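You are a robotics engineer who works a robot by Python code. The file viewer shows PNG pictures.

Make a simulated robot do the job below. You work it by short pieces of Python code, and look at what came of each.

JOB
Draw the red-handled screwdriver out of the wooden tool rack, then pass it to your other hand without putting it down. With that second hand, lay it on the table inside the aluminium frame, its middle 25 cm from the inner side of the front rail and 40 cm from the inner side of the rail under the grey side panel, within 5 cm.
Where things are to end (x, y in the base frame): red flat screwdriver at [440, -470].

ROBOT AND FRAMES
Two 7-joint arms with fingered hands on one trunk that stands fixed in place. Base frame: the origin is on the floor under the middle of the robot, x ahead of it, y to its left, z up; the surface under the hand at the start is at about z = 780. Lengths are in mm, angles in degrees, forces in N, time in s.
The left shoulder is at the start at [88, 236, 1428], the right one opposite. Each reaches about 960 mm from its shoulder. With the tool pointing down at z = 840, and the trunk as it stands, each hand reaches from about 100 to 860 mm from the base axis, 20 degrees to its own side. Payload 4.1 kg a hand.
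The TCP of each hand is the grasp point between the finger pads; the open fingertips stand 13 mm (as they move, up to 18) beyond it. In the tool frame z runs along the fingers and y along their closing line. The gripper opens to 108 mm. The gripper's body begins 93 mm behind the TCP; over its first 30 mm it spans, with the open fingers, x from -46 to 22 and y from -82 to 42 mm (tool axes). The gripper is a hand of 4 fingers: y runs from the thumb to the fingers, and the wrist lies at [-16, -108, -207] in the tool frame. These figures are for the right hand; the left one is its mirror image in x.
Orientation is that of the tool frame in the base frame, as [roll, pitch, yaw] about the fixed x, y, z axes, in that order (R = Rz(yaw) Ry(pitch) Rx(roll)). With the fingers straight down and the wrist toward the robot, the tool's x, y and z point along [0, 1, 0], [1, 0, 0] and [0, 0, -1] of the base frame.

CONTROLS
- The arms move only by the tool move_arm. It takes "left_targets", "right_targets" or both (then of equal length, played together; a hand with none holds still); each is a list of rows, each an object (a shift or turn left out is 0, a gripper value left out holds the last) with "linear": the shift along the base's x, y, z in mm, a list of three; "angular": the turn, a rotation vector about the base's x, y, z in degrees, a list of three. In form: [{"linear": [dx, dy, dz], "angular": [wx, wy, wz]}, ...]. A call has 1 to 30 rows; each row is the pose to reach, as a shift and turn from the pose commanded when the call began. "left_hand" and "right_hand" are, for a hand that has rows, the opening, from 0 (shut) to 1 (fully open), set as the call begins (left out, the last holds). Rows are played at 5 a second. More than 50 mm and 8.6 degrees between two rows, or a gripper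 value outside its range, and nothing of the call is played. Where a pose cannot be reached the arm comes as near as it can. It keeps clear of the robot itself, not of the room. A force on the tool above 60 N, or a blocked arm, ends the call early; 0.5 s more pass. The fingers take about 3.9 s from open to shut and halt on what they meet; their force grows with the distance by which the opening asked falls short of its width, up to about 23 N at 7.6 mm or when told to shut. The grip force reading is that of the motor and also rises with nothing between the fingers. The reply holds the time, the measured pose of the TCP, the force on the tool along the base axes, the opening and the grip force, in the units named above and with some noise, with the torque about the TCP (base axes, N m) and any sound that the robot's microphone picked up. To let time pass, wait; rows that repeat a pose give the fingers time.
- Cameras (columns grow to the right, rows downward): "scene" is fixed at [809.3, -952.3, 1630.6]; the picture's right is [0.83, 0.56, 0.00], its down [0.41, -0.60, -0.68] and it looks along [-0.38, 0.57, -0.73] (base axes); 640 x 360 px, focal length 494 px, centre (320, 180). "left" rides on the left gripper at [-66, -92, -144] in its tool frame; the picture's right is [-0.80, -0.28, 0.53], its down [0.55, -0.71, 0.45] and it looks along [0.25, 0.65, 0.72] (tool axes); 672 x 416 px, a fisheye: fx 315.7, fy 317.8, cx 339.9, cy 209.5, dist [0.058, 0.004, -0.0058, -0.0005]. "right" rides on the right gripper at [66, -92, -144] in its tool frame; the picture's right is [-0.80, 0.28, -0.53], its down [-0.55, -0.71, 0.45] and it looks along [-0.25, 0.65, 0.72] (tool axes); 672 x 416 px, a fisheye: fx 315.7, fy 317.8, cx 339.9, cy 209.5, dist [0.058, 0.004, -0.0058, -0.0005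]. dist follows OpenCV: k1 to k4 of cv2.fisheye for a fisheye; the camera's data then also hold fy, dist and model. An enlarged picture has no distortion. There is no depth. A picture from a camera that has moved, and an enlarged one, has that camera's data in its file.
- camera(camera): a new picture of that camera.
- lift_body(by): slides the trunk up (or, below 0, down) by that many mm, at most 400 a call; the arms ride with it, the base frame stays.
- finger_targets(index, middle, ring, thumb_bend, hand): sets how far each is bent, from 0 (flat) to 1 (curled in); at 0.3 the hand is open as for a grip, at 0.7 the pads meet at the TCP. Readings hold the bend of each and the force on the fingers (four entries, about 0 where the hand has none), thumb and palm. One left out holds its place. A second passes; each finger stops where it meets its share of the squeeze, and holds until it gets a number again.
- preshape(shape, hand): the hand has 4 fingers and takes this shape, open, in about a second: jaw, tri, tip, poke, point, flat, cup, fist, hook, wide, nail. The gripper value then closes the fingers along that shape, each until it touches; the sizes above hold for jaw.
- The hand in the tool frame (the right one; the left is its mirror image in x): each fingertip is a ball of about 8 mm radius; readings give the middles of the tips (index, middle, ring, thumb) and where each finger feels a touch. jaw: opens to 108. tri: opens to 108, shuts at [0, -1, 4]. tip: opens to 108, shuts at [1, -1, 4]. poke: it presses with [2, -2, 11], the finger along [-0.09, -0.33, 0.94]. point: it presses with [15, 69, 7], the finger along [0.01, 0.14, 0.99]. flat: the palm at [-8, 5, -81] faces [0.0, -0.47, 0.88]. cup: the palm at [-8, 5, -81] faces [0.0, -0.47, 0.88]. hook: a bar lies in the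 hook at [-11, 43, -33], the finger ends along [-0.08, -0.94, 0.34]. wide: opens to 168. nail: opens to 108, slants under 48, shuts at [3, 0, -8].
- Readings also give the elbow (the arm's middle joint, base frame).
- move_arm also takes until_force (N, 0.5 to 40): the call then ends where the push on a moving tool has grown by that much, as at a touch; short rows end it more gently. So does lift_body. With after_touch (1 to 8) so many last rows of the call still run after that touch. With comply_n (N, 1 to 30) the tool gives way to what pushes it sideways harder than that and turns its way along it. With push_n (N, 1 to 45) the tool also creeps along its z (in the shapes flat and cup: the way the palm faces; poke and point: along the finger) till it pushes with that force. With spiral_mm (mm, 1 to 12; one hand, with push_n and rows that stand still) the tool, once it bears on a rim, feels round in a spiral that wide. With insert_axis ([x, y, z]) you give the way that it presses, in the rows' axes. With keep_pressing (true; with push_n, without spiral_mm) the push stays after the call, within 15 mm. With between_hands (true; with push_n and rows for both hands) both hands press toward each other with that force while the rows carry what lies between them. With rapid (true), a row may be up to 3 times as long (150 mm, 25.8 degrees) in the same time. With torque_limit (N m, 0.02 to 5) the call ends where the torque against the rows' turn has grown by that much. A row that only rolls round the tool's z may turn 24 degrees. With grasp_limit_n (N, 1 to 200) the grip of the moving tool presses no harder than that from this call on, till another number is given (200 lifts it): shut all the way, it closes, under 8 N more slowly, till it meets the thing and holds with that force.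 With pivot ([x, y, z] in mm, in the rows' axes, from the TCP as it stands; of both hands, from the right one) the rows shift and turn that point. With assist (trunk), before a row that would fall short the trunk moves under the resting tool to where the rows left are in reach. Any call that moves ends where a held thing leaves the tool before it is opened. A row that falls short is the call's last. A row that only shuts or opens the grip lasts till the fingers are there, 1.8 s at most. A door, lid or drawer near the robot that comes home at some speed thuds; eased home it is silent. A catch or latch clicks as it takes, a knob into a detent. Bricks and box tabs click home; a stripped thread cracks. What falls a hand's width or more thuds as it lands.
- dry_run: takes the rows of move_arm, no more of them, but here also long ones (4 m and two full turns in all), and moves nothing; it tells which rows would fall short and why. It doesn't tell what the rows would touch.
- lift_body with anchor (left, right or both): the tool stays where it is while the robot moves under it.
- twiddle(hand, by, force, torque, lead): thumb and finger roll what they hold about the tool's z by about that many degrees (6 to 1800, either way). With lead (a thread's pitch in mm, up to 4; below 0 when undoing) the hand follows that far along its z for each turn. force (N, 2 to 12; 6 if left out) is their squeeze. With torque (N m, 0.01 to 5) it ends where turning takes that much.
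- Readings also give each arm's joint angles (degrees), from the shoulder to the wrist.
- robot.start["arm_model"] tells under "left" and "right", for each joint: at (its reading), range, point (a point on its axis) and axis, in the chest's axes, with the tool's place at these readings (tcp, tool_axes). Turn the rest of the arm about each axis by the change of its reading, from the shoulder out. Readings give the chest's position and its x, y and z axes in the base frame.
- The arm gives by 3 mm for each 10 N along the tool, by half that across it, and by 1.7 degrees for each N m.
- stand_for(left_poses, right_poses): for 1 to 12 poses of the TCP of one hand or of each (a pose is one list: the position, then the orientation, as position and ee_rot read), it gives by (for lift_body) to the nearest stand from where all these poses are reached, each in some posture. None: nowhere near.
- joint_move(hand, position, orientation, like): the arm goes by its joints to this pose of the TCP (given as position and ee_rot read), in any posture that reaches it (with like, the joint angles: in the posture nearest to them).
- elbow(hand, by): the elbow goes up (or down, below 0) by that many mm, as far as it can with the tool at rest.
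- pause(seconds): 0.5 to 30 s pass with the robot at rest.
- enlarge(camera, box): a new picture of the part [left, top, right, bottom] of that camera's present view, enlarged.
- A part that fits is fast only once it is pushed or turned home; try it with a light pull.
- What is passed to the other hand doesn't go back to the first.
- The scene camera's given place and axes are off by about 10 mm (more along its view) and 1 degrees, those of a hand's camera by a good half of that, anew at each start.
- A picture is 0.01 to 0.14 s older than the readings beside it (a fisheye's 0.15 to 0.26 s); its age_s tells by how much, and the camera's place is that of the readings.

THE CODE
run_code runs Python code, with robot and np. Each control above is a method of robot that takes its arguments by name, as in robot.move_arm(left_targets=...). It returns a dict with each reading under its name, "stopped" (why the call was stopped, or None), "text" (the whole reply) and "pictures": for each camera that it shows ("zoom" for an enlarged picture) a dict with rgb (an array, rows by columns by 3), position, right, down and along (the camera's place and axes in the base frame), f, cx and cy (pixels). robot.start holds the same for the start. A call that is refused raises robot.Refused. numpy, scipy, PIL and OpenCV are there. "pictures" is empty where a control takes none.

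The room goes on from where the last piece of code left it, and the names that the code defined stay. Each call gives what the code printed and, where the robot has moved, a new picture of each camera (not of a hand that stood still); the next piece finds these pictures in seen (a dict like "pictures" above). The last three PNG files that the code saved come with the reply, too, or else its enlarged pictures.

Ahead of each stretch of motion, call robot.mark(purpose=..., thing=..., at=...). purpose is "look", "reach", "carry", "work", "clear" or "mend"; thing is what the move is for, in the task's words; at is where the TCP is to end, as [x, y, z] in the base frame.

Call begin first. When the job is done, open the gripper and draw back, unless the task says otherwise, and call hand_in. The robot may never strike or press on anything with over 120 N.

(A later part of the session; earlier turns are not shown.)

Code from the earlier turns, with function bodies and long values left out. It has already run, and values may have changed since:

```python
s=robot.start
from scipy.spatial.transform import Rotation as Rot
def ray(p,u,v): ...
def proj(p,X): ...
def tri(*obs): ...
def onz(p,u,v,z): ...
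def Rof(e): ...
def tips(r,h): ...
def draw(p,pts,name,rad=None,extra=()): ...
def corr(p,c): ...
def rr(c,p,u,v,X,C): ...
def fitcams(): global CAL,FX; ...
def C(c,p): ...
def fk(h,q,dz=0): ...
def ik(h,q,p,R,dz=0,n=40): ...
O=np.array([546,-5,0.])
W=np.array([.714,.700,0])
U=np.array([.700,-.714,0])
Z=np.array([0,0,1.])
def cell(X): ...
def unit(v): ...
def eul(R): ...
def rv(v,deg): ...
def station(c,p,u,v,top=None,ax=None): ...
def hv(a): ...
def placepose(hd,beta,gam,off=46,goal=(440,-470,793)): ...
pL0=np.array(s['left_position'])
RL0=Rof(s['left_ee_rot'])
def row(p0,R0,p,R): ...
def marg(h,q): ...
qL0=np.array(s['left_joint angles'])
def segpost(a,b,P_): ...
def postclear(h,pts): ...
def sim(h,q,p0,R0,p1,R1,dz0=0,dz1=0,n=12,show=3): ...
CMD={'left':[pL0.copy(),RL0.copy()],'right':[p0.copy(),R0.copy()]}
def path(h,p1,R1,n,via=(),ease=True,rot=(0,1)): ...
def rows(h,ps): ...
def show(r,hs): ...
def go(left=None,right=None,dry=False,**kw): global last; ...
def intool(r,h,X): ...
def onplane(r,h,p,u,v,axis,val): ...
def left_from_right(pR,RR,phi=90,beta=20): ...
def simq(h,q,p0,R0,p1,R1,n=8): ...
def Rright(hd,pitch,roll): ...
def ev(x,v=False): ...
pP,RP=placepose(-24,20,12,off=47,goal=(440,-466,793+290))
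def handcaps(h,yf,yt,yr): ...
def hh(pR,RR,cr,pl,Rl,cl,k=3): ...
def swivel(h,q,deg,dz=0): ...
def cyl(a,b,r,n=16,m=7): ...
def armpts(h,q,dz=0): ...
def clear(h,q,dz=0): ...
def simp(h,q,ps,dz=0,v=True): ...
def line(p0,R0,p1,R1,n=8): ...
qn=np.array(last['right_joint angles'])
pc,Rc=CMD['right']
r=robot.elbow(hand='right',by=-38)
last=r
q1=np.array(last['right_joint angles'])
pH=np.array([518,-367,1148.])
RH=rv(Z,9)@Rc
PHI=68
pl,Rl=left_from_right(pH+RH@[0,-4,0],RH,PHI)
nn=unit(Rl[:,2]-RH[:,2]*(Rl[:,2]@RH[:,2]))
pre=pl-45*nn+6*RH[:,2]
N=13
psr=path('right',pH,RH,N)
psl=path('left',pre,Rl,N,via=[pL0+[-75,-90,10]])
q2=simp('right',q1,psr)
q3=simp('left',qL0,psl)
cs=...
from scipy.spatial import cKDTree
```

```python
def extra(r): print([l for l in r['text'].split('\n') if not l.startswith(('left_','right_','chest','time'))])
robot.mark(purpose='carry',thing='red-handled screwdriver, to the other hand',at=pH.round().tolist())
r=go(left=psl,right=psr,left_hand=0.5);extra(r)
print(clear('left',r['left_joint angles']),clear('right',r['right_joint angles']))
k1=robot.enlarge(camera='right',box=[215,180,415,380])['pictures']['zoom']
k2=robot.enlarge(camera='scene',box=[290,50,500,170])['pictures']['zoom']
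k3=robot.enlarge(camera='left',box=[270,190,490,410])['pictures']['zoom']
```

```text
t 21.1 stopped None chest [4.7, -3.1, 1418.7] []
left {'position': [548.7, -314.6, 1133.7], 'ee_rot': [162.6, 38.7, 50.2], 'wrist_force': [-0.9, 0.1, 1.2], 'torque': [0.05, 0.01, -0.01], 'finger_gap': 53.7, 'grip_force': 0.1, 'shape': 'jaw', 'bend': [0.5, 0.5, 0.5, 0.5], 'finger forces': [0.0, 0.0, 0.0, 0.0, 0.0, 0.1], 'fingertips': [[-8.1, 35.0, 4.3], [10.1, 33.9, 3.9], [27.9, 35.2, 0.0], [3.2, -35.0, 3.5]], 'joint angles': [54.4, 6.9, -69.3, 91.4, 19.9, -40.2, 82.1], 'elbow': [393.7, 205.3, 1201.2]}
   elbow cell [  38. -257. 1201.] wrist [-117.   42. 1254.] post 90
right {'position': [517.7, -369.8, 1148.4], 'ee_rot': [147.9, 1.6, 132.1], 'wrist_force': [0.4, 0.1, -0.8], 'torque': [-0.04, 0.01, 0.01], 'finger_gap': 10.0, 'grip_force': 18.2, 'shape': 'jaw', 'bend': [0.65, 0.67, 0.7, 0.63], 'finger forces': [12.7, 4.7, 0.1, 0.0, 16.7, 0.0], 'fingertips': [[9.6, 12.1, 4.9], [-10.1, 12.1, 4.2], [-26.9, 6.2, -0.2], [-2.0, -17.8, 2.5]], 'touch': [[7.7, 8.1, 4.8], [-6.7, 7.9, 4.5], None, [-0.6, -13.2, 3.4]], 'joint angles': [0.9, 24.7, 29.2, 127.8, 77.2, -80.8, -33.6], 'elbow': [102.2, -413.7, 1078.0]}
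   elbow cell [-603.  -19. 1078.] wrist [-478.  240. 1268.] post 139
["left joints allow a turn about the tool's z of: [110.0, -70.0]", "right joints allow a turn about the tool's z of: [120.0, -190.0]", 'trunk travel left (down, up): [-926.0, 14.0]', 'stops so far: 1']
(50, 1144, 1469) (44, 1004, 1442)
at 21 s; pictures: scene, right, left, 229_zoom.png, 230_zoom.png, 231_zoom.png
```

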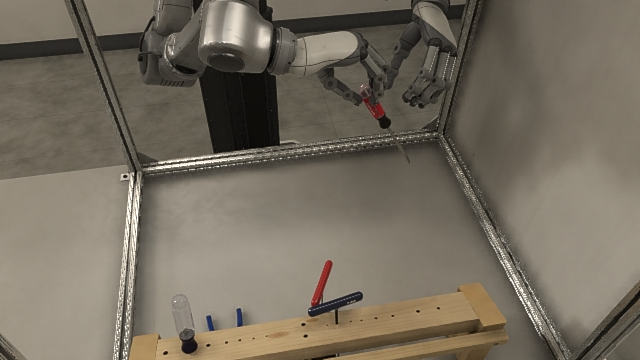

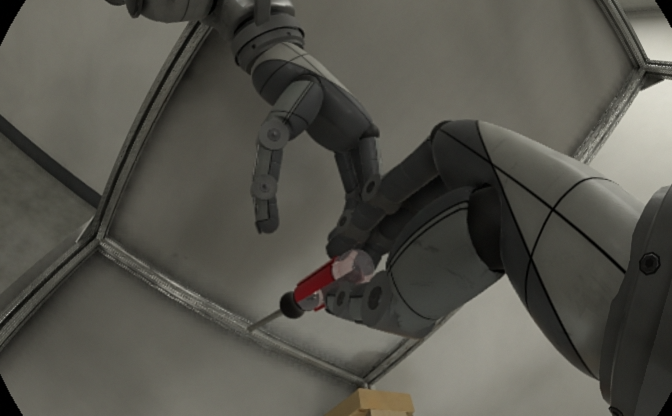

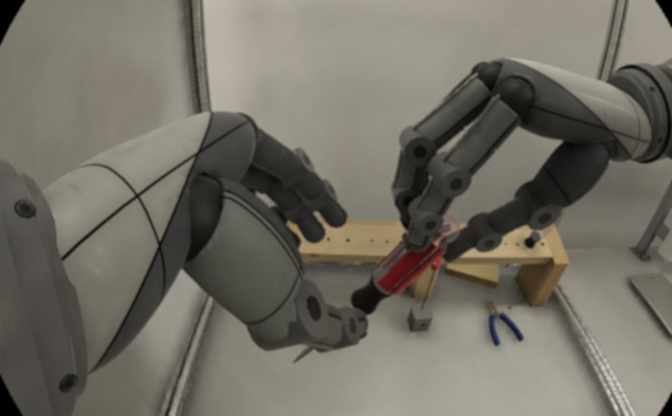

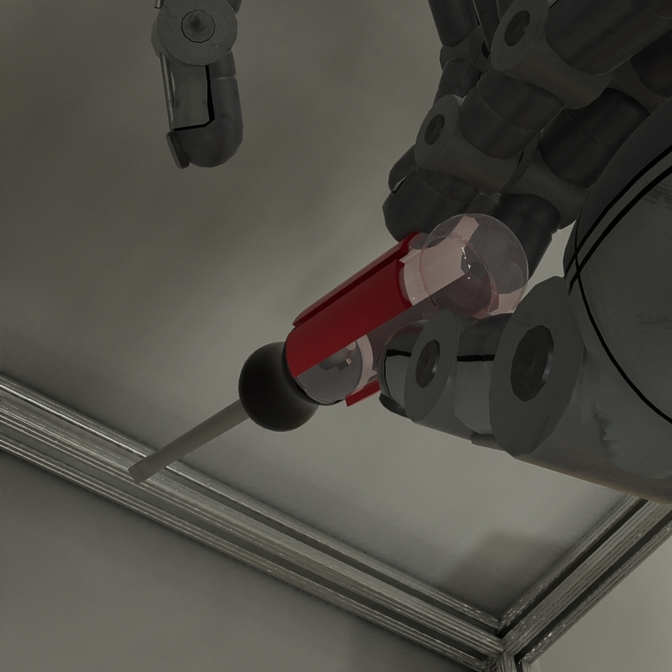

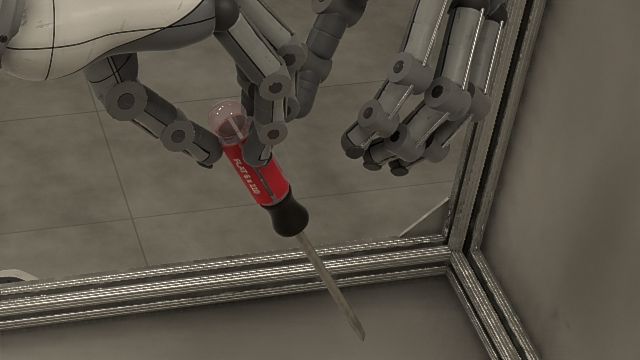

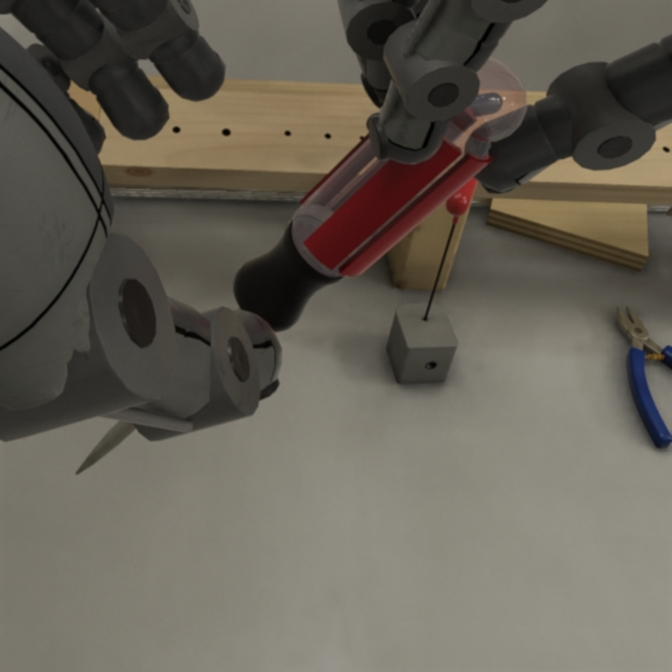

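```python
K1,K2,K3=C('right',k1),C('scene',k2),C('left',k3)
M={}
for n,a_,b_,c_ in (('ball',(474,266),(228,118),(484,101)),('bulb',(283,386),(290,219),(269,294)),('tip',(134,476),(363,339),(77,473))):
    X,e=tri((K1,*a_),(K2,*b_),(K3,*c_));M[n]=X;print(n,X,e,'R',intool(last,'right',X),'L',intool(last,'left',X))
X,e=tri((K1,206,133),(K3,243,356));print('Lthumb',intool(last,'left',X),e)
X,e=tri((K2,355,144),(K3,194,69));print('Lindex',intool(last,'left',X),e)
dS=unit(M['tip']-M['ball']);topS=M['ball']-10.3*dS;print(dS,RH[:,2],np.linalg.norm(M['tip']-topS))
print('s58 in L',intool(last,'left',topS+58*dS),'planned',Rl.T@(pl+4*Rl[:,2]-pre))
```

```text
ball [ 514.4 -368.6 1151.7] [1.5, 0.8, 1.5] R [ 3.   0.4 -3.7] L [-60.8   0.2  26.9]
bulb [ 546.7 -342.9 1080. ] [0.6, 1.2, 1.0] R [ 2.4 -2.8 78.9] L [15.6 -1.  58.7]
tip [ 590.8 -306.8  980.5] [1.1, 1.8, 0.8] R [  2.4  -7.5 193.5] L [121.5  -3.5 102.6]
Lthumb [  3.9 -35.4   1.8] [0.1, 0.1]
Lindex [-5.9 35.   5.1] [0.6, 0.6]
[ 0.38703697  0.31307441 -0.86728703] [ 0.41356732  0.34172473 -0.8439113 ] 207.69716310018242
s58 in L [-16.7  -0.7  45.2] planned [-21.02906217   0.          44.23404708]
at 21 s; pictures: none, as the robot has not moved
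```

```python
pl2=pre+Rl@[-18.5,0,41.3]
print(hh(np.array(last['right_position']),Rof(last['right_ee_rot']),handcaps('right',12,18,6),pl2,Rl,handcaps('left',18,18,8)))
robot.mark(purpose='reach',thing='red-handled screwdriver, with the other hand',at=pl2.round().tolist())
r=go(left=path('left',pl2,Rl,4),until_force=4);extra(r)
if not r['stopped']:
    r=go(left=[(pl2,Rl)]*4,left_hand=0.0,grasp_limit_n=20);extra(r);show(r,['right'])
k1=robot.enlarge(camera='right',box=[215,180,415,380])['pictures']['zoom']
k2=robot.enlarge(camera='scene',box=[290,50,500,170])['pictures']['zoom']
k3=robot.enlarge(camera='left',box=[250,160,470,380])['pictures']['zoom']
```

```text
[(8.7, 'Rm1', 'Li2'), (10.2, 'Rm1', 'Li1'), (14.0, 'Rr1', 'Li2')]
t 24.4 stopped None chest [4.4, -2.8, 1418.7] []
left {'position': [533.3, -351.5, 1114.7], 'ee_rot': [162.6, 38.9, 50.3], 'wrist_force': [-0.1, -0.2, 0.3], 'torque': [-0.02, 0.02, 0.01], 'finger_gap': 53.7, 'grip_force': 0.1, 'shape': 'jaw', 'bend': [0.5, 0.5, 0.5, 0.5], 'finger forces': [0.0, 0.0, 0.1, 0.0, 0.0, 0.0], 'fingertips': [[-8.1, 35.0, 4.3], [10.1, 33.9, 3.9], [27.9, 35.2, 0.0], [3.2, -35.0, 3.5]], 'joint angles': [52.4, 0.6, -69.8, 85.5, 15.9, -39.4, 82.1], 'elbow': [377.4, 167.8, 1188.5]}
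   elbow cell [   1. -241. 1188.] wrist [-155.   57. 1234.] post 118
["left joints allow a turn about the tool's z of: [100.0, -50.0]", 'trunk travel left (down, up): [-926.0, 14.0]', 'stops so far: 1']
t 27.3 stopped None chest [4.5, -3.0, 1418.7] []
left {'position': [533.1, -351.7, 1113.9], 'ee_rot': [162.6, 38.9, 50.3], 'wrist_force': [1.0, -1.0, -1.5], 'mean force': [0.67, -0.28, 0.12], 'torque': [-0.04, -0.03, 0.04], 'finger_gap': 16.9, 'grip_force': 19.8, 'shape': 'jaw', 'bend': [0.63, 0.65, 0.68, 0.61], 'finger forces': [10.4, 5.5, 0.0, 0.1, 15.6, 0.0], 'fingertips': [[-8.4, 16.0, 4.7], [9.4, 14.6, 4.4], [26.9, 10.1, 0.5], [-0.4, -18.1, 2.1]], 'touch': [[-7.2, 12.2, 2.8], [8.1, 10.0, 3.9], None, [1.7, -13.6, 2.8]], 'joint angles': [52.5, 0.6, -69.7, 85.5, 16.0, -39.4, 82.1], 'elbow': [377.4, 167.8, 1188.5]}
   elbow cell [   1. -241. 1188.] wrist [-155.   58. 1235.] post 118
["left joints allow a turn about the tool's z of: [100.0, -50.0]", 'trunk travel left (down, up): [-926.0, 14.0]', 'stops so far: 1']
t 27.3 stopped None chest [4.5, -3.0, 1418.7] []
right {'position': [516.9, -368.7, 1147.8], 'ee_rot': [147.8, 1.4, 132.2], 'wrist_force': [-1.5, 0.2, -0.6], 'mean force': [-0.86, 0.34, -0.64], 'torque': [0.01, 0.07, 0.03], 'finger_gap': 10.0, 'grip_force': 17.8, 'shape': 'jaw', 'bend': [0.65, 0.67, 0.7, 0.63], 'finger forces': [13.4, 4.9, 0.0, 0.0, 16.9, 0.0], 'fingertips': [[8.5, 12.7, 5.2], [-10.1, 12.1, 4.2], [-26.9, 6.2, -0.2], [-1.3, -18.3, 2.7]], 'touch': [[7.1, 8.1, 4.6], [-7.6, 6.6, 3.5], None, [-1.0, -12.3, 2.6]], 'joint angles': [0.9, 24.7, 29.2, 127.8, 77.3, -80.8, -33.5], 'elbow': [102.2, -413.7, 1078.0]}
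   elbow cell [-603.  -19. 1078.] wrist [-478.  240. 1268.] post 139
at 27 s; pictures: scene, left, 235_zoom.png, 236_zoom.png, 237_zoom.png
```

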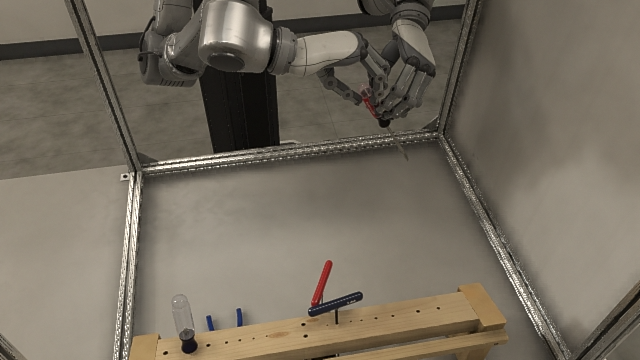

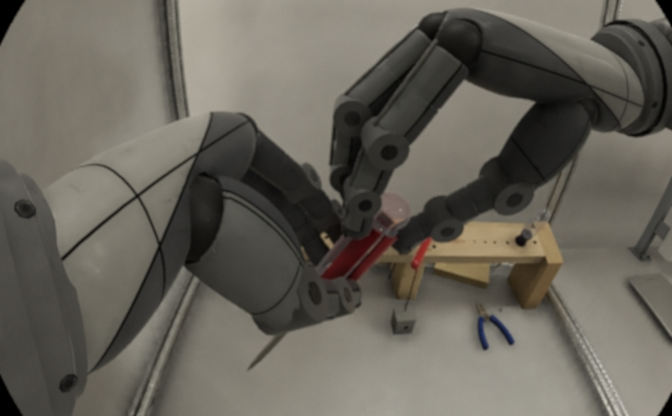

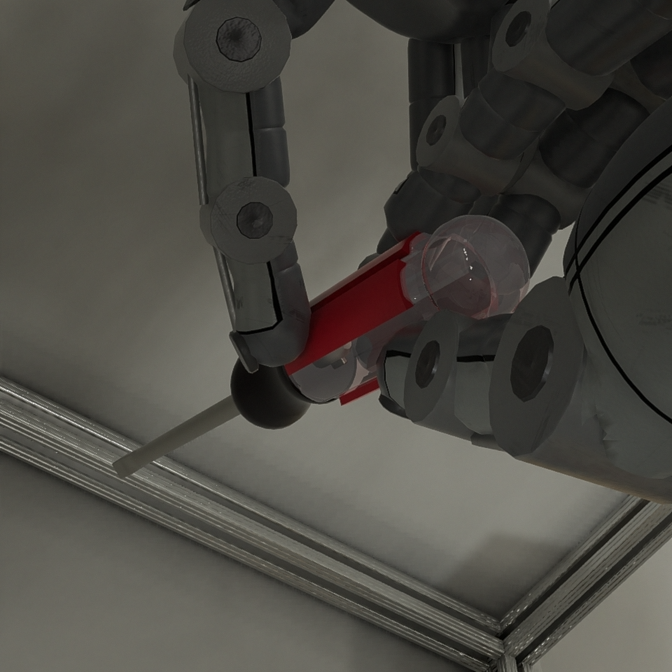

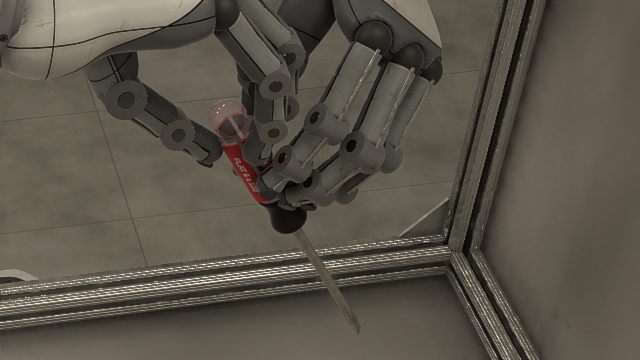

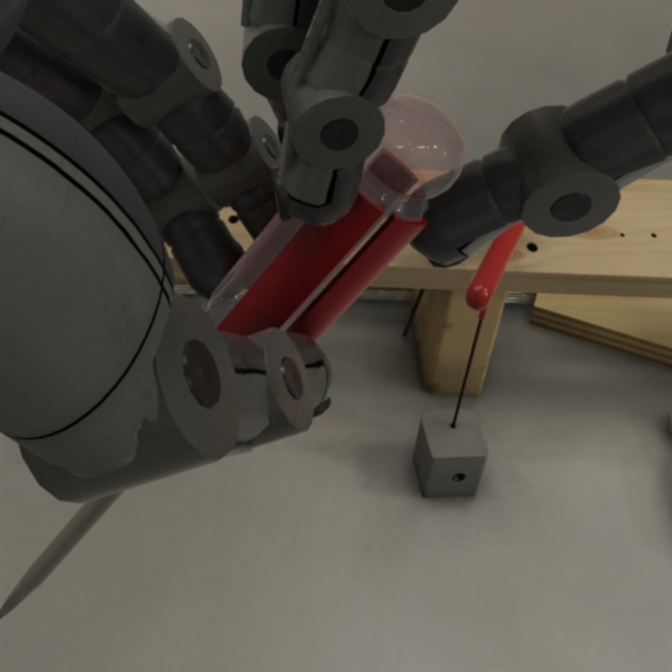

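```python
qR=np.array(last['right_joint angles']);qL=np.array(last['left_joint angles'])
DZ=-270
pF,RF=placepose(-24,20,12,off=46,goal=(440,-466,793))
qLf=simp('left',qL,line(pl2,Rl,pF+[0,0,-DZ+20],RF))
Lpts=np.vstack([armpts('left',qLf,DZ)]+[[pF+RF@a for _,a,b,r_ in handcaps('left',30,30,30)]])
pB=pH-42*RH[:,2]
for pk,yaw in (([560,-600,1190],-30),([560,-640,1200],-40),([590,-620,1190],-40),([590,-640,1200],-55),([600,-600,1180],-30)):
    pk=np.array(pk,float);Rk=rv(Z,yaw)@RH;print('--',pk,yaw)
    q=simp('right',qR,line(pH,RH,pB,RH,2)+line(pB,RH,pk,Rk))
    q=simp('right',q,[(pk,Rk)]*6,dz=np.linspace(0,DZ,7)[1:])
    print('to left',round(cKDTree(armpts('right',q,DZ)).query(Lpts)[0].min()),cell(pk))
```

```text
left [  95.  -12. -108.   72.   32.   -6.   45.] err 0.0 post gap [61, 53, 47, 35, 31, 36, 45, 53] zmin 1118 zmax 1493 elbow [ -78. -115. 1394.]
-- [ 560. -600. 1190.] -30
right [  7.  35.  42. 109.  65. -74. -29.] err 0.0 post gap [38, 31, 29, 28, 27, 27, 29, 32, 36, 40] zmin 1009 zmax 1452 elbow [-616.   51. 1122.]
right [ 25.  60.  41. 107.  72. -89.  -6.] err 0.0 post gap [45, 54, 68, 84, 96, 101] zmin 936 zmax 1409 elbow [-629.  172. 1010.]
to left 156 [-407.  435. 1190.]
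-- [ 560. -640. 1200.] -40
right [  8.  35.  43. 108.  56. -71. -23.] err 0.0 post gap [38, 31, 28, 27, 26, 27, 29, 34, 41, 47] zmin 1009 zmax 1452 elbow [-610.   55. 1123.]
right [ 27.  60.  41. 106.  63. -89.  -2.] err 0.0 post gap [53, 61, 75, 91, 101, 104] zmin 943 zmax 1410 elbow [-626.  176. 1016.]
to left 153 [-435.  463. 1200.]
-- [ 590. -620. 1190.] -40
right [ 11.  32.  39. 107.  52. -70. -22.] err 0.0 post gap [38, 31, 31, 32, 35, 39, 45, 53, 60, 70] zmin 1009 zmax 1451 elbow [-586.   59. 1118.]
right [ 31.  56.  37. 106.  58. -89.  -2.] err 0.0 post gap [76, 85, 99, 114, 122, 126] zmin 934 zmax 1409 elbow [-593.  183. 1006.]
to left 122 [-399.  470. 1190.]
-- [ 590. -640. 1200.] -55
right [ 14.  28.  37. 110.  32. -68. -11.] err 0.0 post gap [38, 31, 31, 35, 40, 47, 57, 70, 85, 102] zmin 1009 zmax 1450 elbow [-552.   54. 1106.]
right [ 36.  52.  34. 108.  38. -94.   3.] err 0.0 post gap [107, 116, 128, 144, 147, 150] zmin 933 zmax 1408 elbow [-553.  190. 1002.]
to left 83 [-413.  484. 1200.]
-- [ 600. -600. 1180.] -30
right [ 12.  35.  38. 103.  63. -71. -31.] err 0.0 post gap [38, 31, 32, 33, 36, 40, 46, 51, 59, 68] zmin 1009 zmax 1453 elbow [-592.   70. 1128.]
right [ 31.  57.  36. 103.  68. -88.  -9.] err 0.0 post gap [74, 84, 97, 112, 119, 123] zmin 937 zmax 1410 elbow [-598.  183. 1009.]
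to left 128 [-378.  463. 1180.]
at 27 s; pictures: none, as the robot has not moved
```

```python
pK=np.array([590,-620,1195.]);RK=rv(Z,-42)@RH
robot.mark(purpose='clear',thing='red-handled screwdriver, first hand lets go',at=pK.tolist())
r=go(right=[(pH,RH)]*2,right_hand=0.3);show(r,['left'])
if not r['stopped'] and r['left_finger forces'][4]>8:
    pB=pH-47*RH[:,2];RB=rv(RH[:,2],4)@RH
    r=go(right=path('right',pB,RB,4));extra(r);show(r,['left']);print(clear('right',r['right_joint angles']))
k1=robot.enlarge(camera='right',box=[200,200,400,400])['pictures']['zoom']
k2=robot.enlarge(camera='scene',box=[290,50,500,170])['pictures']['zoom']
k3=robot.enlarge(camera='left',box=[220,160,440,380])['pictures']['zoom']
```

```text
t 29.2 stopped None chest [4.5, -3.0, 1418.7] []
right {'position': [517.2, -368.8, 1147.9], 'ee_rot': [147.7, 1.5, 132.4], 'wrist_force': [0.1, 0.1, -0.2], 'mean force': [-0.53, 0.1, -0.07], 'torque': [0.01, -0.02, -0.02], 'finger_gap': 31.8, 'grip_force': 0.1, 'shape': 'jaw', 'bend': [0.58, 0.58, 0.58, 0.58], 'finger forces': [0.0, 0.0, 0.1, 0.1, 0.0, 0.1], 'fingertips': [[9.0, 23.3, 4.3], [-10.0, 23.9, 4.2], [-26.9, 24.1, 0.0], [-2.1, -24.8, 3.7]], 'joint angles': [0.9, 24.7, 29.2, 127.8, 77.3, -80.8, -33.6], 'elbow': [102.2, -413.7, 1078.0]}
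   elbow cell [-603.  -19. 1078.] wrist [-478.  240. 1268.] post 139
t 29.2 stopped None chest [4.5, -3.0, 1418.7] []
left {'position': [533.0, -351.6, 1113.7], 'ee_rot': [162.8, 38.8, 50.3], 'wrist_force': [0.8, 0.0, 1.2], 'mean force': [0.45, -0.04, 0.03], 'torque': [-0.02, -0.02, -0.03], 'finger_gap': 16.6, 'grip_force': 19.6, 'shape': 'jaw', 'bend': [0.64, 0.65, 0.68, 0.61], 'finger forces': [10.1, 5.6, 0.0, 0.0, 16.3, 0.0], 'fingertips': [[-8.4, 16.0, 4.7], [9.4, 14.6, 4.4], [26.9, 10.1, 0.5], [0.6, -17.2, 3.3]], 'touch': [[-8.6, 10.9, 2.1], [8.2, 9.9, 3.8], None, [0.8, -13.9, 3.7]], 'joint angles': [52.5, 0.6, -69.8, 85.5, 16.0, -39.4, 82.1], 'elbow': [377.4, 167.8, 1188.5]}
   elbow cell [   1. -241. 1188.] wrist [-155.   57. 1234.] post 118
t 30.5 stopped None chest [4.3, -3.0, 1418.7] []
right {'position': [496.5, -384.9, 1186.5], 'ee_rot': [147.6, -0.4, 129.1], 'wrist_force': [-0.5, -0.1, -0.3], 'torque': [-0.02, -0.04, -0.01], 'finger_gap': 31.8, 'grip_force': 0.0, 'shape': 'jaw', 'bend': [0.58, 0.58, 0.58, 0.58], 'finger forces': [0.1, 0.0, 0.0, 0.0, 0.0, 0.0], 'fingertips': [[9.0, 23.3, 4.3], [-10.0, 23.9, 4.2], [-26.9, 24.1, 0.0], [-2.1, -24.8, 3.7]], 'joint angles': [0.5, 27.1, 34.1, 132.1, 79.4, -82.7, -25.7], 'elbow': [97.4, -426.8, 1088.2]}
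   elbow cell [-616.  -13. 1088.] wrist [-505.  231. 1306.] post 124
["right joints allow a turn about the tool's z of: [50.0, -190.0]", 'trunk travel left (down, up): [-926.0, 14.0]', 'stops so far: 1']
t 30.5 stopped None chest [4.3, -3.0, 1418.7] []
left {'position': [532.9, -351.5, 1113.8], 'ee_rot': [162.5, 39.0, 50.2], 'wrist_force': [-0.6, -0.4, -0.6], 'torque': [0.0, 0.02, -0.02], 'finger_gap': 16.6, 'grip_force': 20.1, 'shape': 'jaw', 'bend': [0.64, 0.65, 0.68, 0.61], 'finger forces': [10.1, 5.8, 0.0, 0.0, 16.4, 0.0], 'fingertips': [[-8.4, 16.0, 4.7], [9.4, 14.6, 4.4], [26.9, 10.1, 0.5], [0.6, -17.2, 3.3]], 'touch': [[-8.5, 10.8, 3.2], [8.1, 10.3, 4.2], None, [1.0, -12.9, 2.9]], 'joint angles': [52.5, 0.7, -69.8, 85.5, 16.0, -39.4, 82.1], 'elbow': [378.0, 164.9, 1185.5]}
   elbow cell [  -1. -239. 1186.] wrist [-154.   57. 1234.] post 117
(30, 1011, 1445)
at 30 s; pictures: scene, right, 241_zoom.png, 242_zoom.png, 243_zoom.png
```

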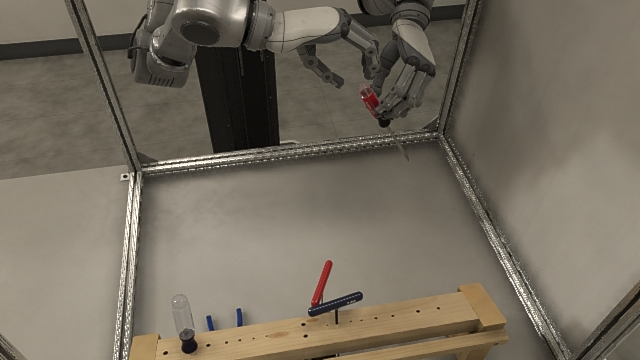

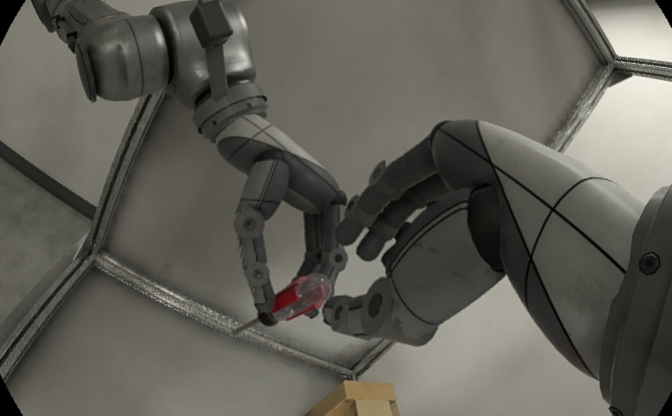

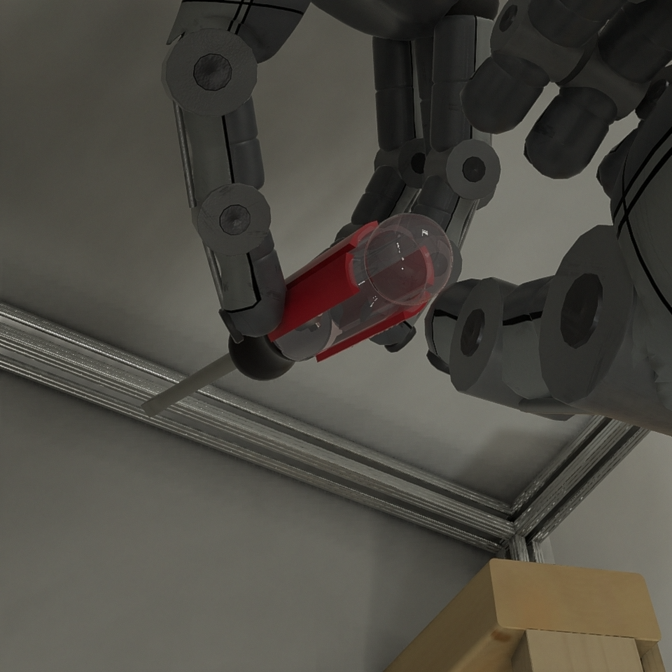

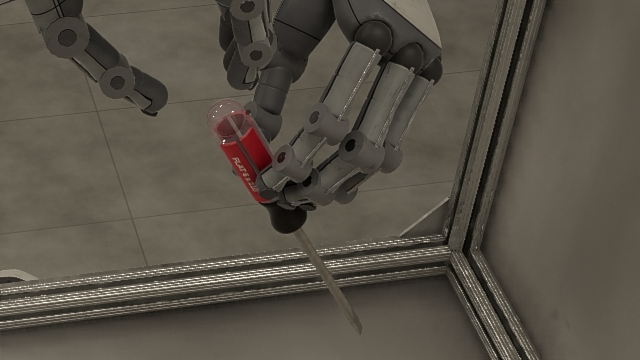

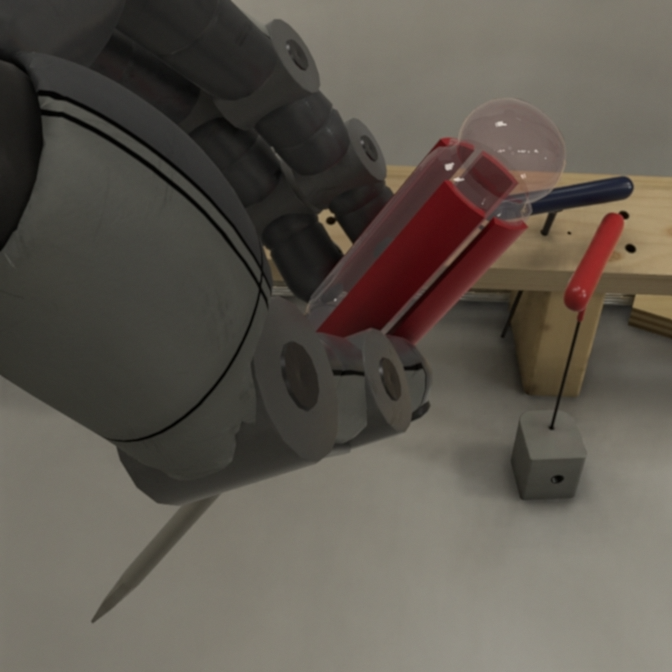

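```python
K1,K2,K3=C('right',k1),C('scene',k2),C('left',k3)
ML={}
for n,a_,b_,c_ in (('ball',(408,259),(226,118),(512,150)),('tip',(146,411),(360,334),(92,621))):
    X,e=tri((K1,*a_),(K2,*b_),(K3,*c_));ML[n]=intool(last,'left',X);print(n,X,e,'L',ML[n],'R',intool(last,'right',X))
dL=unit(ML['tip']-ML['ball']);topL=ML['ball']-10.3*dL;LEN=np.linalg.norm(ML['tip']-topL);midL=topL+dL*LEN/2;print(dL,LEN,midL,np.degrees(np.arcsin(dL[2])))
def place2(hd,gam,goal,pitch=0):
    yL=unit(np.array([0,1.,0])-dL[1]*dL);T=np.c_[dL,yL,np.cross(dL,yL)]
    d=hv(hd);y=np.cross(-Z,d);R=rv(y,-pitch)@rv(d,-gam)@np.c_[d,y,-Z]@T.T
    return np.array(goal,float)-R@midL,R
pF,RF=place2(-24,11,(440,-467,790),pitch=1.5);print(pF,RF@dL,'wrist',pF+RF@[16,-108,-207],'tips z',(pF+np.array(last['left_fingertips'])@RF.T)[:,2])
pA=pF+[0,0,-DZ+25]
N=20
psr=path('right',pK,RK,13,via=[pB+[25,-60,18]]);psr+=[psr[-1]]*(N-13)
psl=[tuple(CMD['left'])]*2+path('left',pA,RF,N-2,via=[pl2+[-85,-55,-10]])
qR=np.array(last['right_joint angles']);qL=np.array(last['left_joint angles'])
simp('right',qR,psr);simp('left',qL,psl)
qa,qb=qR,qL;out=[]
for (pa,Ra),(pb,Rb) in zip(psr,psl):
    qa,_=ik('right',qa,pa,Ra);qb,_=ik('left',qb,pb,Rb)
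    Lp=np.vstack([armpts('left',qb),[pb+Rb@(topL+dL*t) for t in np.linspace(0,LEN,10)],[pb+Rb@a for _,a,b,r_ in handcaps('left',16,17,10)]])
    out.append((round(cKDTree(armpts('right',qa)).query(Lp)[0].min()),hh(pa,Ra,handcaps('right',24,24,24),pb,Rb,handcaps('left',16,17,10)+[('sd',ML['ball'],ML['tip'],11)],1)[0][0]))
print(out)
print('max turn/row',max(np.degrees(np.linalg.norm(Rot.from_matrix(b[1]@a[1].T).as_rotvec())) for a,b in zip(psl,psl[1:])))
go(left=psl+[(pF+[0,0,-DZ-8],RF)],right=psr+[psr[-1]],dry=True)
```

```text
ball [ 513.2 -369.4 1151.4] [0.3, 0.5, 0.5] L [-44.1   0.3 -13.2] R [ 1.3  0.4 41.8]
tip [ 586.7 -302.9  979. ] [0.8, 1.5, 0.8] L [140.6  -8.2  59.9] R [  5.3  -8.4 240.5]
[ 0.92897444 -0.04275194  0.36766666] 209.12140226846807 [43.46578166 -3.72982753 21.45651672] 21.57178566646141
[ 395.51919454 -448.15453778  795.46574767] [ 0.91323241 -0.40659726 -0.02617695] wrist [ 407.48049981 -293.29039892  970.51724201] tips z [791.32040263 797.45776758 806.20617014 789.34246728]
right [ 12.  32.  39. 108.  49. -70. -20.] err 0.3 post gap [34, 34, 36, 38, 41, 44, 47, 51, 56, 62, 66, 71, 74, 74, 74, 74, 74, 74, 74, 74] zmin 1012 zmax 1451 elbow [-582.   59. 1116.]
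left [  98.  -13. -109.   73.   33.   -4.   45.] err 0.3 post gap [66, 66, 65, 64, 63, 60, 56, 53, 49, 41, 35, 32, 33, 36, 38, 43, 49, 52, 50, 49] zmin 1120 zmax 1494 elbow [ -84. -112. 1410.]
[(110, 25.6), (113, 29.5), (113, 34.4), (111, 43.1), (113, 55.3), (119, 68.5), (130, 88.6), (144, 109.3), (143, 129.8), (144, 134.3), (139, 128.1), (128, 125.6), (118, 123.8), (111, 116.4), (106, 108.9), (102, 100.5), (95, 94.2), (87, 89.8), (80, 87.1), (76, 85.5)]
max turn/row 6.728407589190876
every row is in reach
left fingertips at the last pose, as now bent (base frame): [[381.0, -460.0, 1055.0], [397.0, -465.0, 1062.0], [413.0, -465.0, 1070.0], [404.0, -433.0, 1053.0]]
right fingertips at the last pose, as now bent (base frame): [[612.0, -612.0, 1203.0], [612.0, -631.0, 1204.0], [610.0, -648.0, 1208.0], [570.0, -624.0, 1179.0]]
at 30 s; pictures: scene
```

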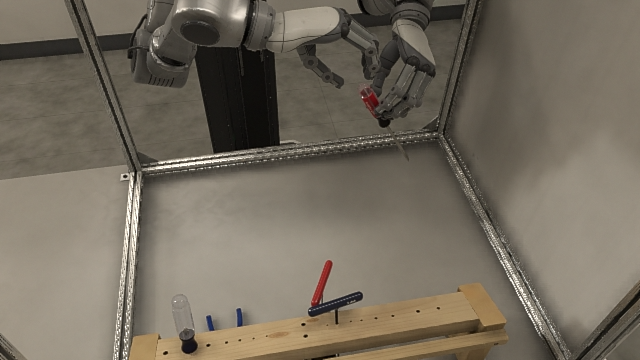

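```python
N=22
psr=path('right',pK,RK,14,via=[pB+[25,-60,18]]);psr+=[psr[-1]]*(N-14)
psl=[tuple(CMD['left'])]*2+path('left',pA,RF,N-2,via=[pl2+[-100,-65,-10]],rot=(0.15,1))
simp('left',qL,psl)
qb=qL;g=[]
for pb,Rb in psl: qb,_=ik('left',qb,pb,Rb);g.append(clear('left',qb)[0])
if min(g)>=32 and go(left=psl,right=psr,dry=True):
    robot.mark(purpose='carry',thing='red-handled screwdriver',at=pF.round().tolist())
    r=go(left=psl,right=psr);extra(r);print(clear('left',r['left_joint angles']),clear('right',r['right_joint angles']))
    k2=robot.enlarge(camera='scene',box=[240,80,450,200])['pictures']['zoom']
    k3=robot.enlarge(camera='left',box=[220,160,440,380])['pictures']['zoom']
```

```text
left [  98.  -13. -110.   72.   32.   -4.   46.] err 0.2 post gap [66, 66, 69, 74, 80, 86, 85, 80, 72, 64, 57, 50, 45, 43, 41, 41, 44, 46, 51, 52, 50, 49] zmin 1117 zmax 1494 elbow [ -84. -112. 1410.]
every row is in reach
left fingertips at the last pose, as now bent (base frame): [[381.0, -460.0, 1088.0], [397.0, -465.0, 1095.0], [413.0, -465.0, 1103.0], [404.0, -433.0, 1086.0]]
right fingertips at the last pose, as now bent (base frame): [[612.0, -612.0, 1203.0], [612.0, -631.0, 1204.0], [610.0, -648.0, 1208.0], [570.0, -624.0, 1179.0]]
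t 35.9 stopped None chest [3.7, -4.2, 1419.2] []
left {'position': [396.1, -447.0, 1091.8], 'ee_rot': [168.2, -20.0, -22.3], 'wrist_force': [0.1, -1.1, 0.2], 'torque': [-0.01, 0.01, 0.0], 'finger_gap': 16.8, 'grip_force': 19.8, 'shape': 'jaw', 'bend': [0.64, 0.65, 0.68, 0.61], 'finger forces': [10.5, 5.2, 0.0, 0.1, 16.3, 0.1], 'fingertips': [[-9.4, 16.0, 3.9], [9.4, 14.6, 4.4], [26.9, 10.1, 0.5], [0.6, -17.2, 3.3]], 'touch': [[-8.1, 10.7, 3.0], [8.5, 9.6, 3.6], None, [-0.4, -13.2, 2.9]], 'joint angles': [89.5, -10.4, -97.5, 78.5, 53.4, -17.5, 12.6], 'elbow': [417.0, 38.7, 1371.4]}
   elbow cell [ -62. -122. 1371.] wrist [-299.  103. 1270.] post 129
right {'position': [588.2, -620.4, 1194.4], 'ee_rot': [147.7, 1.6, 90.7], 'wrist_force': [-0.1, -0.1, 0.5], 'torque': [0.01, -0.02, -0.02], 'finger_gap': 31.8, 'grip_force': 0.0, 'shape': 'jaw', 'bend': [0.58, 0.58, 0.58, 0.58], 'finger forces': [0.0, 0.0, 0.0, 0.0, 0.1, 0.0], 'fingertips': [[9.0, 23.3, 4.3], [-10.0, 23.9, 4.2], [-26.9, 24.1, 0.0], [-2.1, -24.8, 3.7]], 'joint angles': [11.0, 32.0, 38.5, 109.5, 49.4, -70.0, -19.4], 'elbow': [169.2, -455.6, 1115.6]}
   elbow cell [-584.   58. 1116.] wrist [-554.  333. 1316.] post 170
["left joints allow a turn about the tool's z of: [0.0, -30.0]", "right joints allow a turn about the tool's z of: [20.0, -190.0]", 'trunk travel left (down, up): [-926.0, 14.0]', 'stops so far: 1']
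(54, 1142, 1491) (70, 1044, 1451)
at 36 s; pictures: scene, right, left, 249_zoom.png, 250_zoom.png
```

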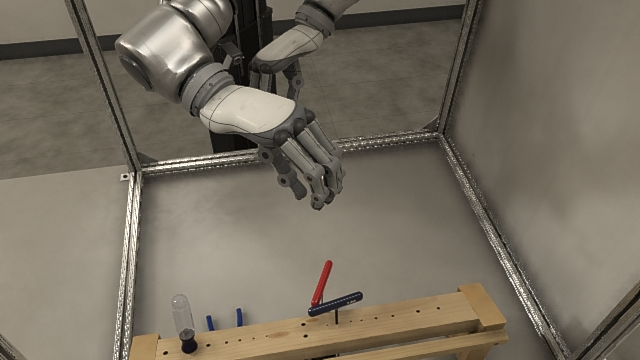

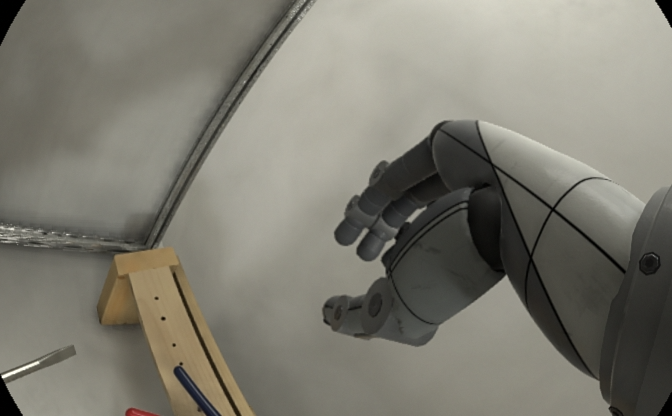

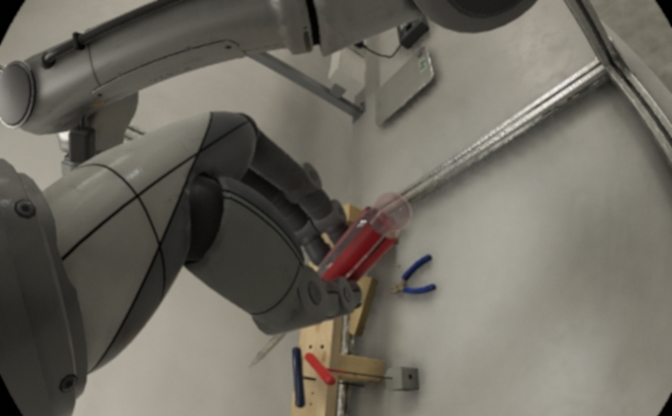

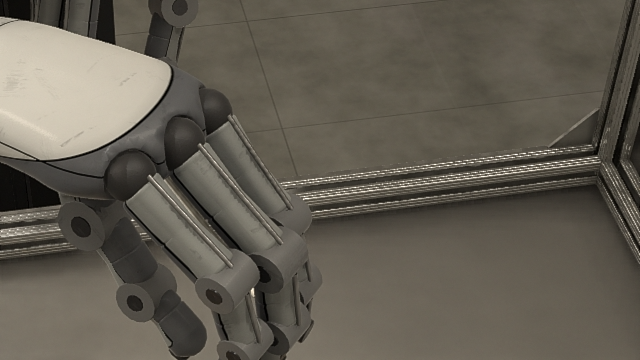

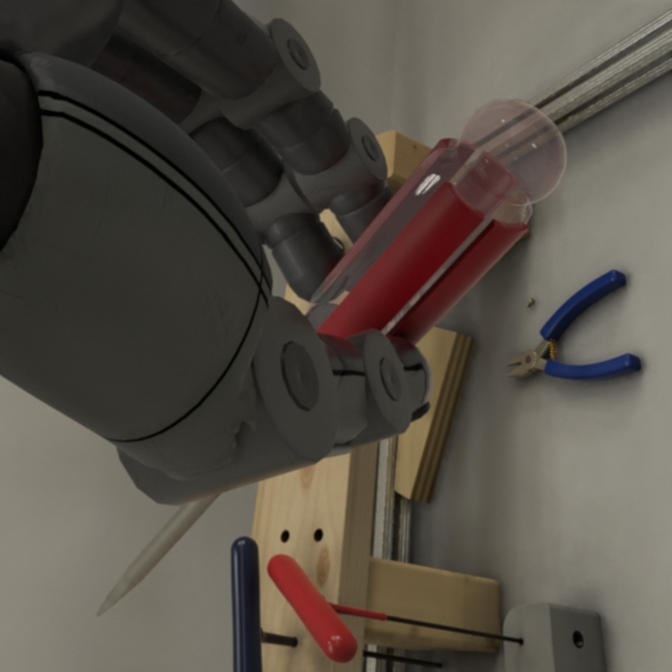

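```python
qR=np.array(last['right_joint angles']);qL=np.array(last['left_joint angles']);qa=qR;out=[]
for dz in np.linspace(0,DZ,10):
    qa,_=ik('right',qa,pK,RK,dz);pb=pA+[0,0,dz]
    Lp=np.vstack([armpts('left',qL,dz),[pb+RF@(topL+dL*t) for t in np.linspace(0,LEN,10)],[pb+RF@a for _,a,b,r_ in handcaps('left',16,17,10)]])
    out.append((round(cKDTree(armpts('right',qa,dz)).query(Lp)[0].min()),)+clear('right',qa,dz)[:2])
print(out)
if min(o[0] for o in out)>45 and min(o[1] for o in out)>50:
    robot.mark(purpose='carry',thing='red-handled screwdriver',at=pF.round().tolist())
    r=robot.lift_body(by=DZ,anchor='right');last=r;show(r,['left','right']);extra(r)
    k2=robot.enlarge(camera='scene',box=[210,170,420,290])['pictures']['zoom']
    k3=robot.enlarge(camera='left',box=[220,160,440,380])['pictures']['zoom']
```

```text
[(79, 72, 1045), (84, 76, 1026), (89, 81, 1009), (90, 88, 993), (90, 97, 980), (92, 107, 968), (97, 117, 957), (105, 123, 949), (110, 126, 942), (113, 128, 936)]
t 40.6 stopped None chest [3.8, -3.6, 1149.7] []
left {'position': [394.7, -447.0, 822.8], 'ee_rot': [168.2, -20.0, -22.3], 'wrist_force': [-0.4, -0.4, 0.9], 'torque': [-0.02, 0.01, 0.03], 'finger_gap': 17.8, 'grip_force': 19.6, 'shape': 'jaw', 'bend': [0.64, 0.65, 0.68, 0.61], 'finger forces': [10.3, 4.8, 0.0, 0.1, 16.1, 0.0], 'fingertips': [[-9.8, 14.6, 4.1], [9.4, 14.6, 4.4], [26.9, 10.1, 0.5], [1.4, -18.9, 1.7]], 'touch': [[-7.5, 10.1, 3.3], [8.2, 8.4, 4.6], None, [1.3, -13.1, 2.4]], 'joint angles': [89.6, -10.6, -97.7, 78.2, 53.2, -17.3, 13.0], 'elbow': [414.4, 38.7, 1100.8]}
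   elbow cell [ -63. -123. 1101.] wrist [-300.  103. 1000.] post 130
right {'position': [589.1, -621.0, 1194.7], 'ee_rot': [147.7, 1.6, 90.7], 'wrist_force': [-0.3, 0.6, -0.3], 'torque': [0.02, 0.01, -0.01], 'finger_gap': 31.8, 'grip_force': 0.0, 'shape': 'jaw', 'bend': [0.58, 0.58, 0.58, 0.58], 'finger forces': [0.0, 0.0, 0.0, 0.1, 0.0, 0.1], 'fingertips': [[9.0, 23.3, 4.3], [-10.0, 23.9, 4.2], [-26.9, 24.1, 0.0], [-2.1, -24.8, 3.7]], 'joint angles': [32.0, 55.9, 36.6, 107.7, 55.6, -91.0, -0.4], 'elbow': [255.6, -546.6, 1006.6]}
   elbow cell [-586.  183. 1007.] wrist [-554.  333. 1316.] post 197
['trunk travel left (down, up): [-656.0, 284.0]', 'stops so far: 1']
at 41 s; pictures: scene, left, 253_zoom.png, 254_zoom.png
```

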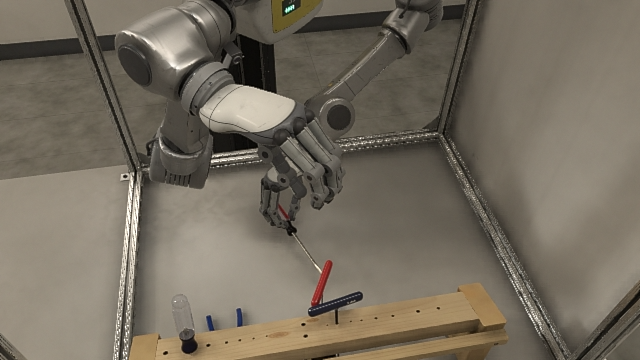

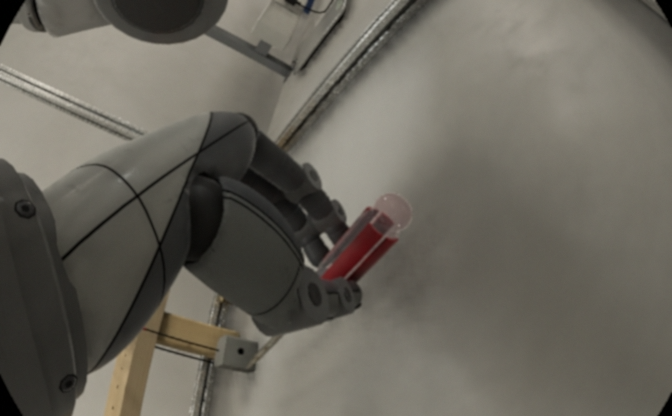

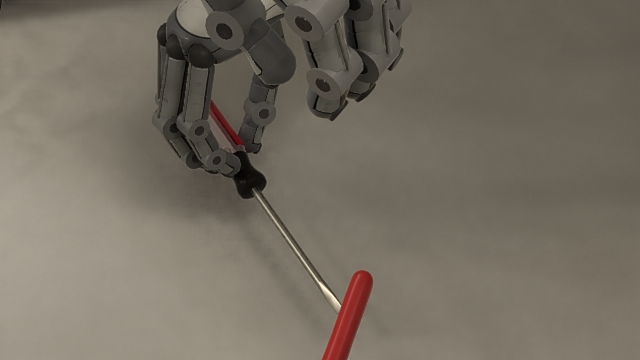

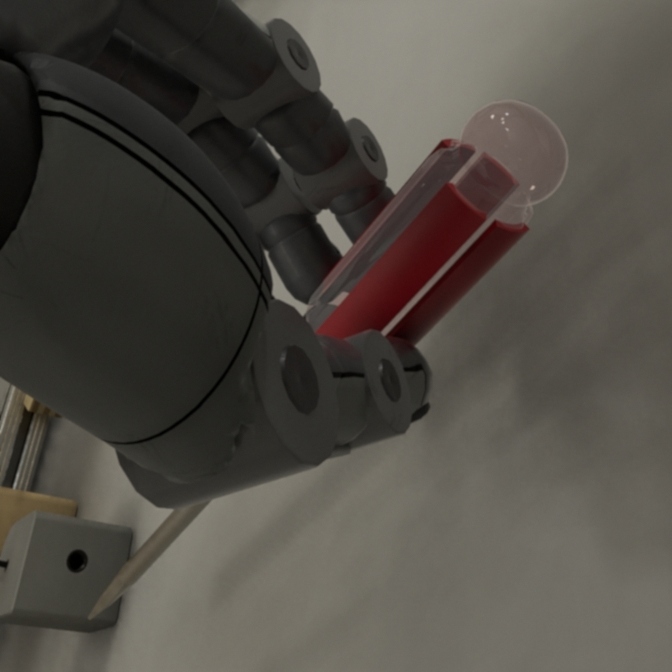

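```python
CMD['left']=[pA+[0,0,DZ],RF]
p_=CMD['left'][0]
ps=[(p_+[0,-1.5*min(1,z/16),-z],RF) for z in (5,10,15,19,22,24,26,28,30,32,34)]
if go(left=ps,dry=True):
    r=go(left=ps,until_force=2.5);extra(r)
    k2=robot.enlarge(camera='scene',box=[240,190,380,270])['pictures']['zoom']
    k3=robot.enlarge(camera='left',box=[220,160,440,380])['pictures']['zoom']
```

```text
every row is in reach
left fingertips at the last pose, as now bent (base frame): [[382.0, -460.0, 784.0], [398.0, -466.0, 790.0], [414.0, -467.0, 799.0], [405.0, -433.0, 783.0]]
t 42.9 stopped stopped in row 9 (left hand): the force on the tool changed by as much as was asked; the commanded pose now lies on the row's line, as far along as the tool got chest [5.2, -4.8, 1149.4] []
left {'position': [394.7, -449.4, 797.2], 'ee_rot': [168.3, -20.0, -22.4], 'wrist_force': [-0.6, 0.1, 0.7], 'torque': [0.0, -0.01, 0.01], 'finger_gap': 17.8, 'grip_force': 20.1, 'shape': 'jaw', 'bend': [0.64, 0.65, 0.68, 0.6], 'finger forces': [10.5, 4.8, 0.0, 0.0, 17.1, 0.0], 'fingertips': [[-9.8, 14.6, 4.1], [9.4, 14.6, 4.4], [26.9, 10.1, 0.5], [1.4, -18.9, 1.7]], 'touch': [[-8.3, 10.4, 2.7], [7.5, 9.6, 3.5], None, [0.1, -14.4, 4.7]], 'joint angles': [85.3, -12.1, -97.4, 75.5, 53.8, -18.1, 8.2], 'elbow': [410.0, 39.5, 1074.4]}
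   elbow cell [ -66. -127. 1074.] wrist [-300.  105.  975.] post 136
["left joints allow a turn about the tool's z of: [0.0, -30.0]", 'trunk travel left (down, up): [-656.0, 284.0]', 'stops so far: 1', "stopped in row 9 (left hand): the force on the tool changed by as much as was asked; the commanded pose now lies on the row's line, as far along as the tool got"]
at 43 s; pictures: scene, left, 258_zoom.png, 259_zoom.png
```

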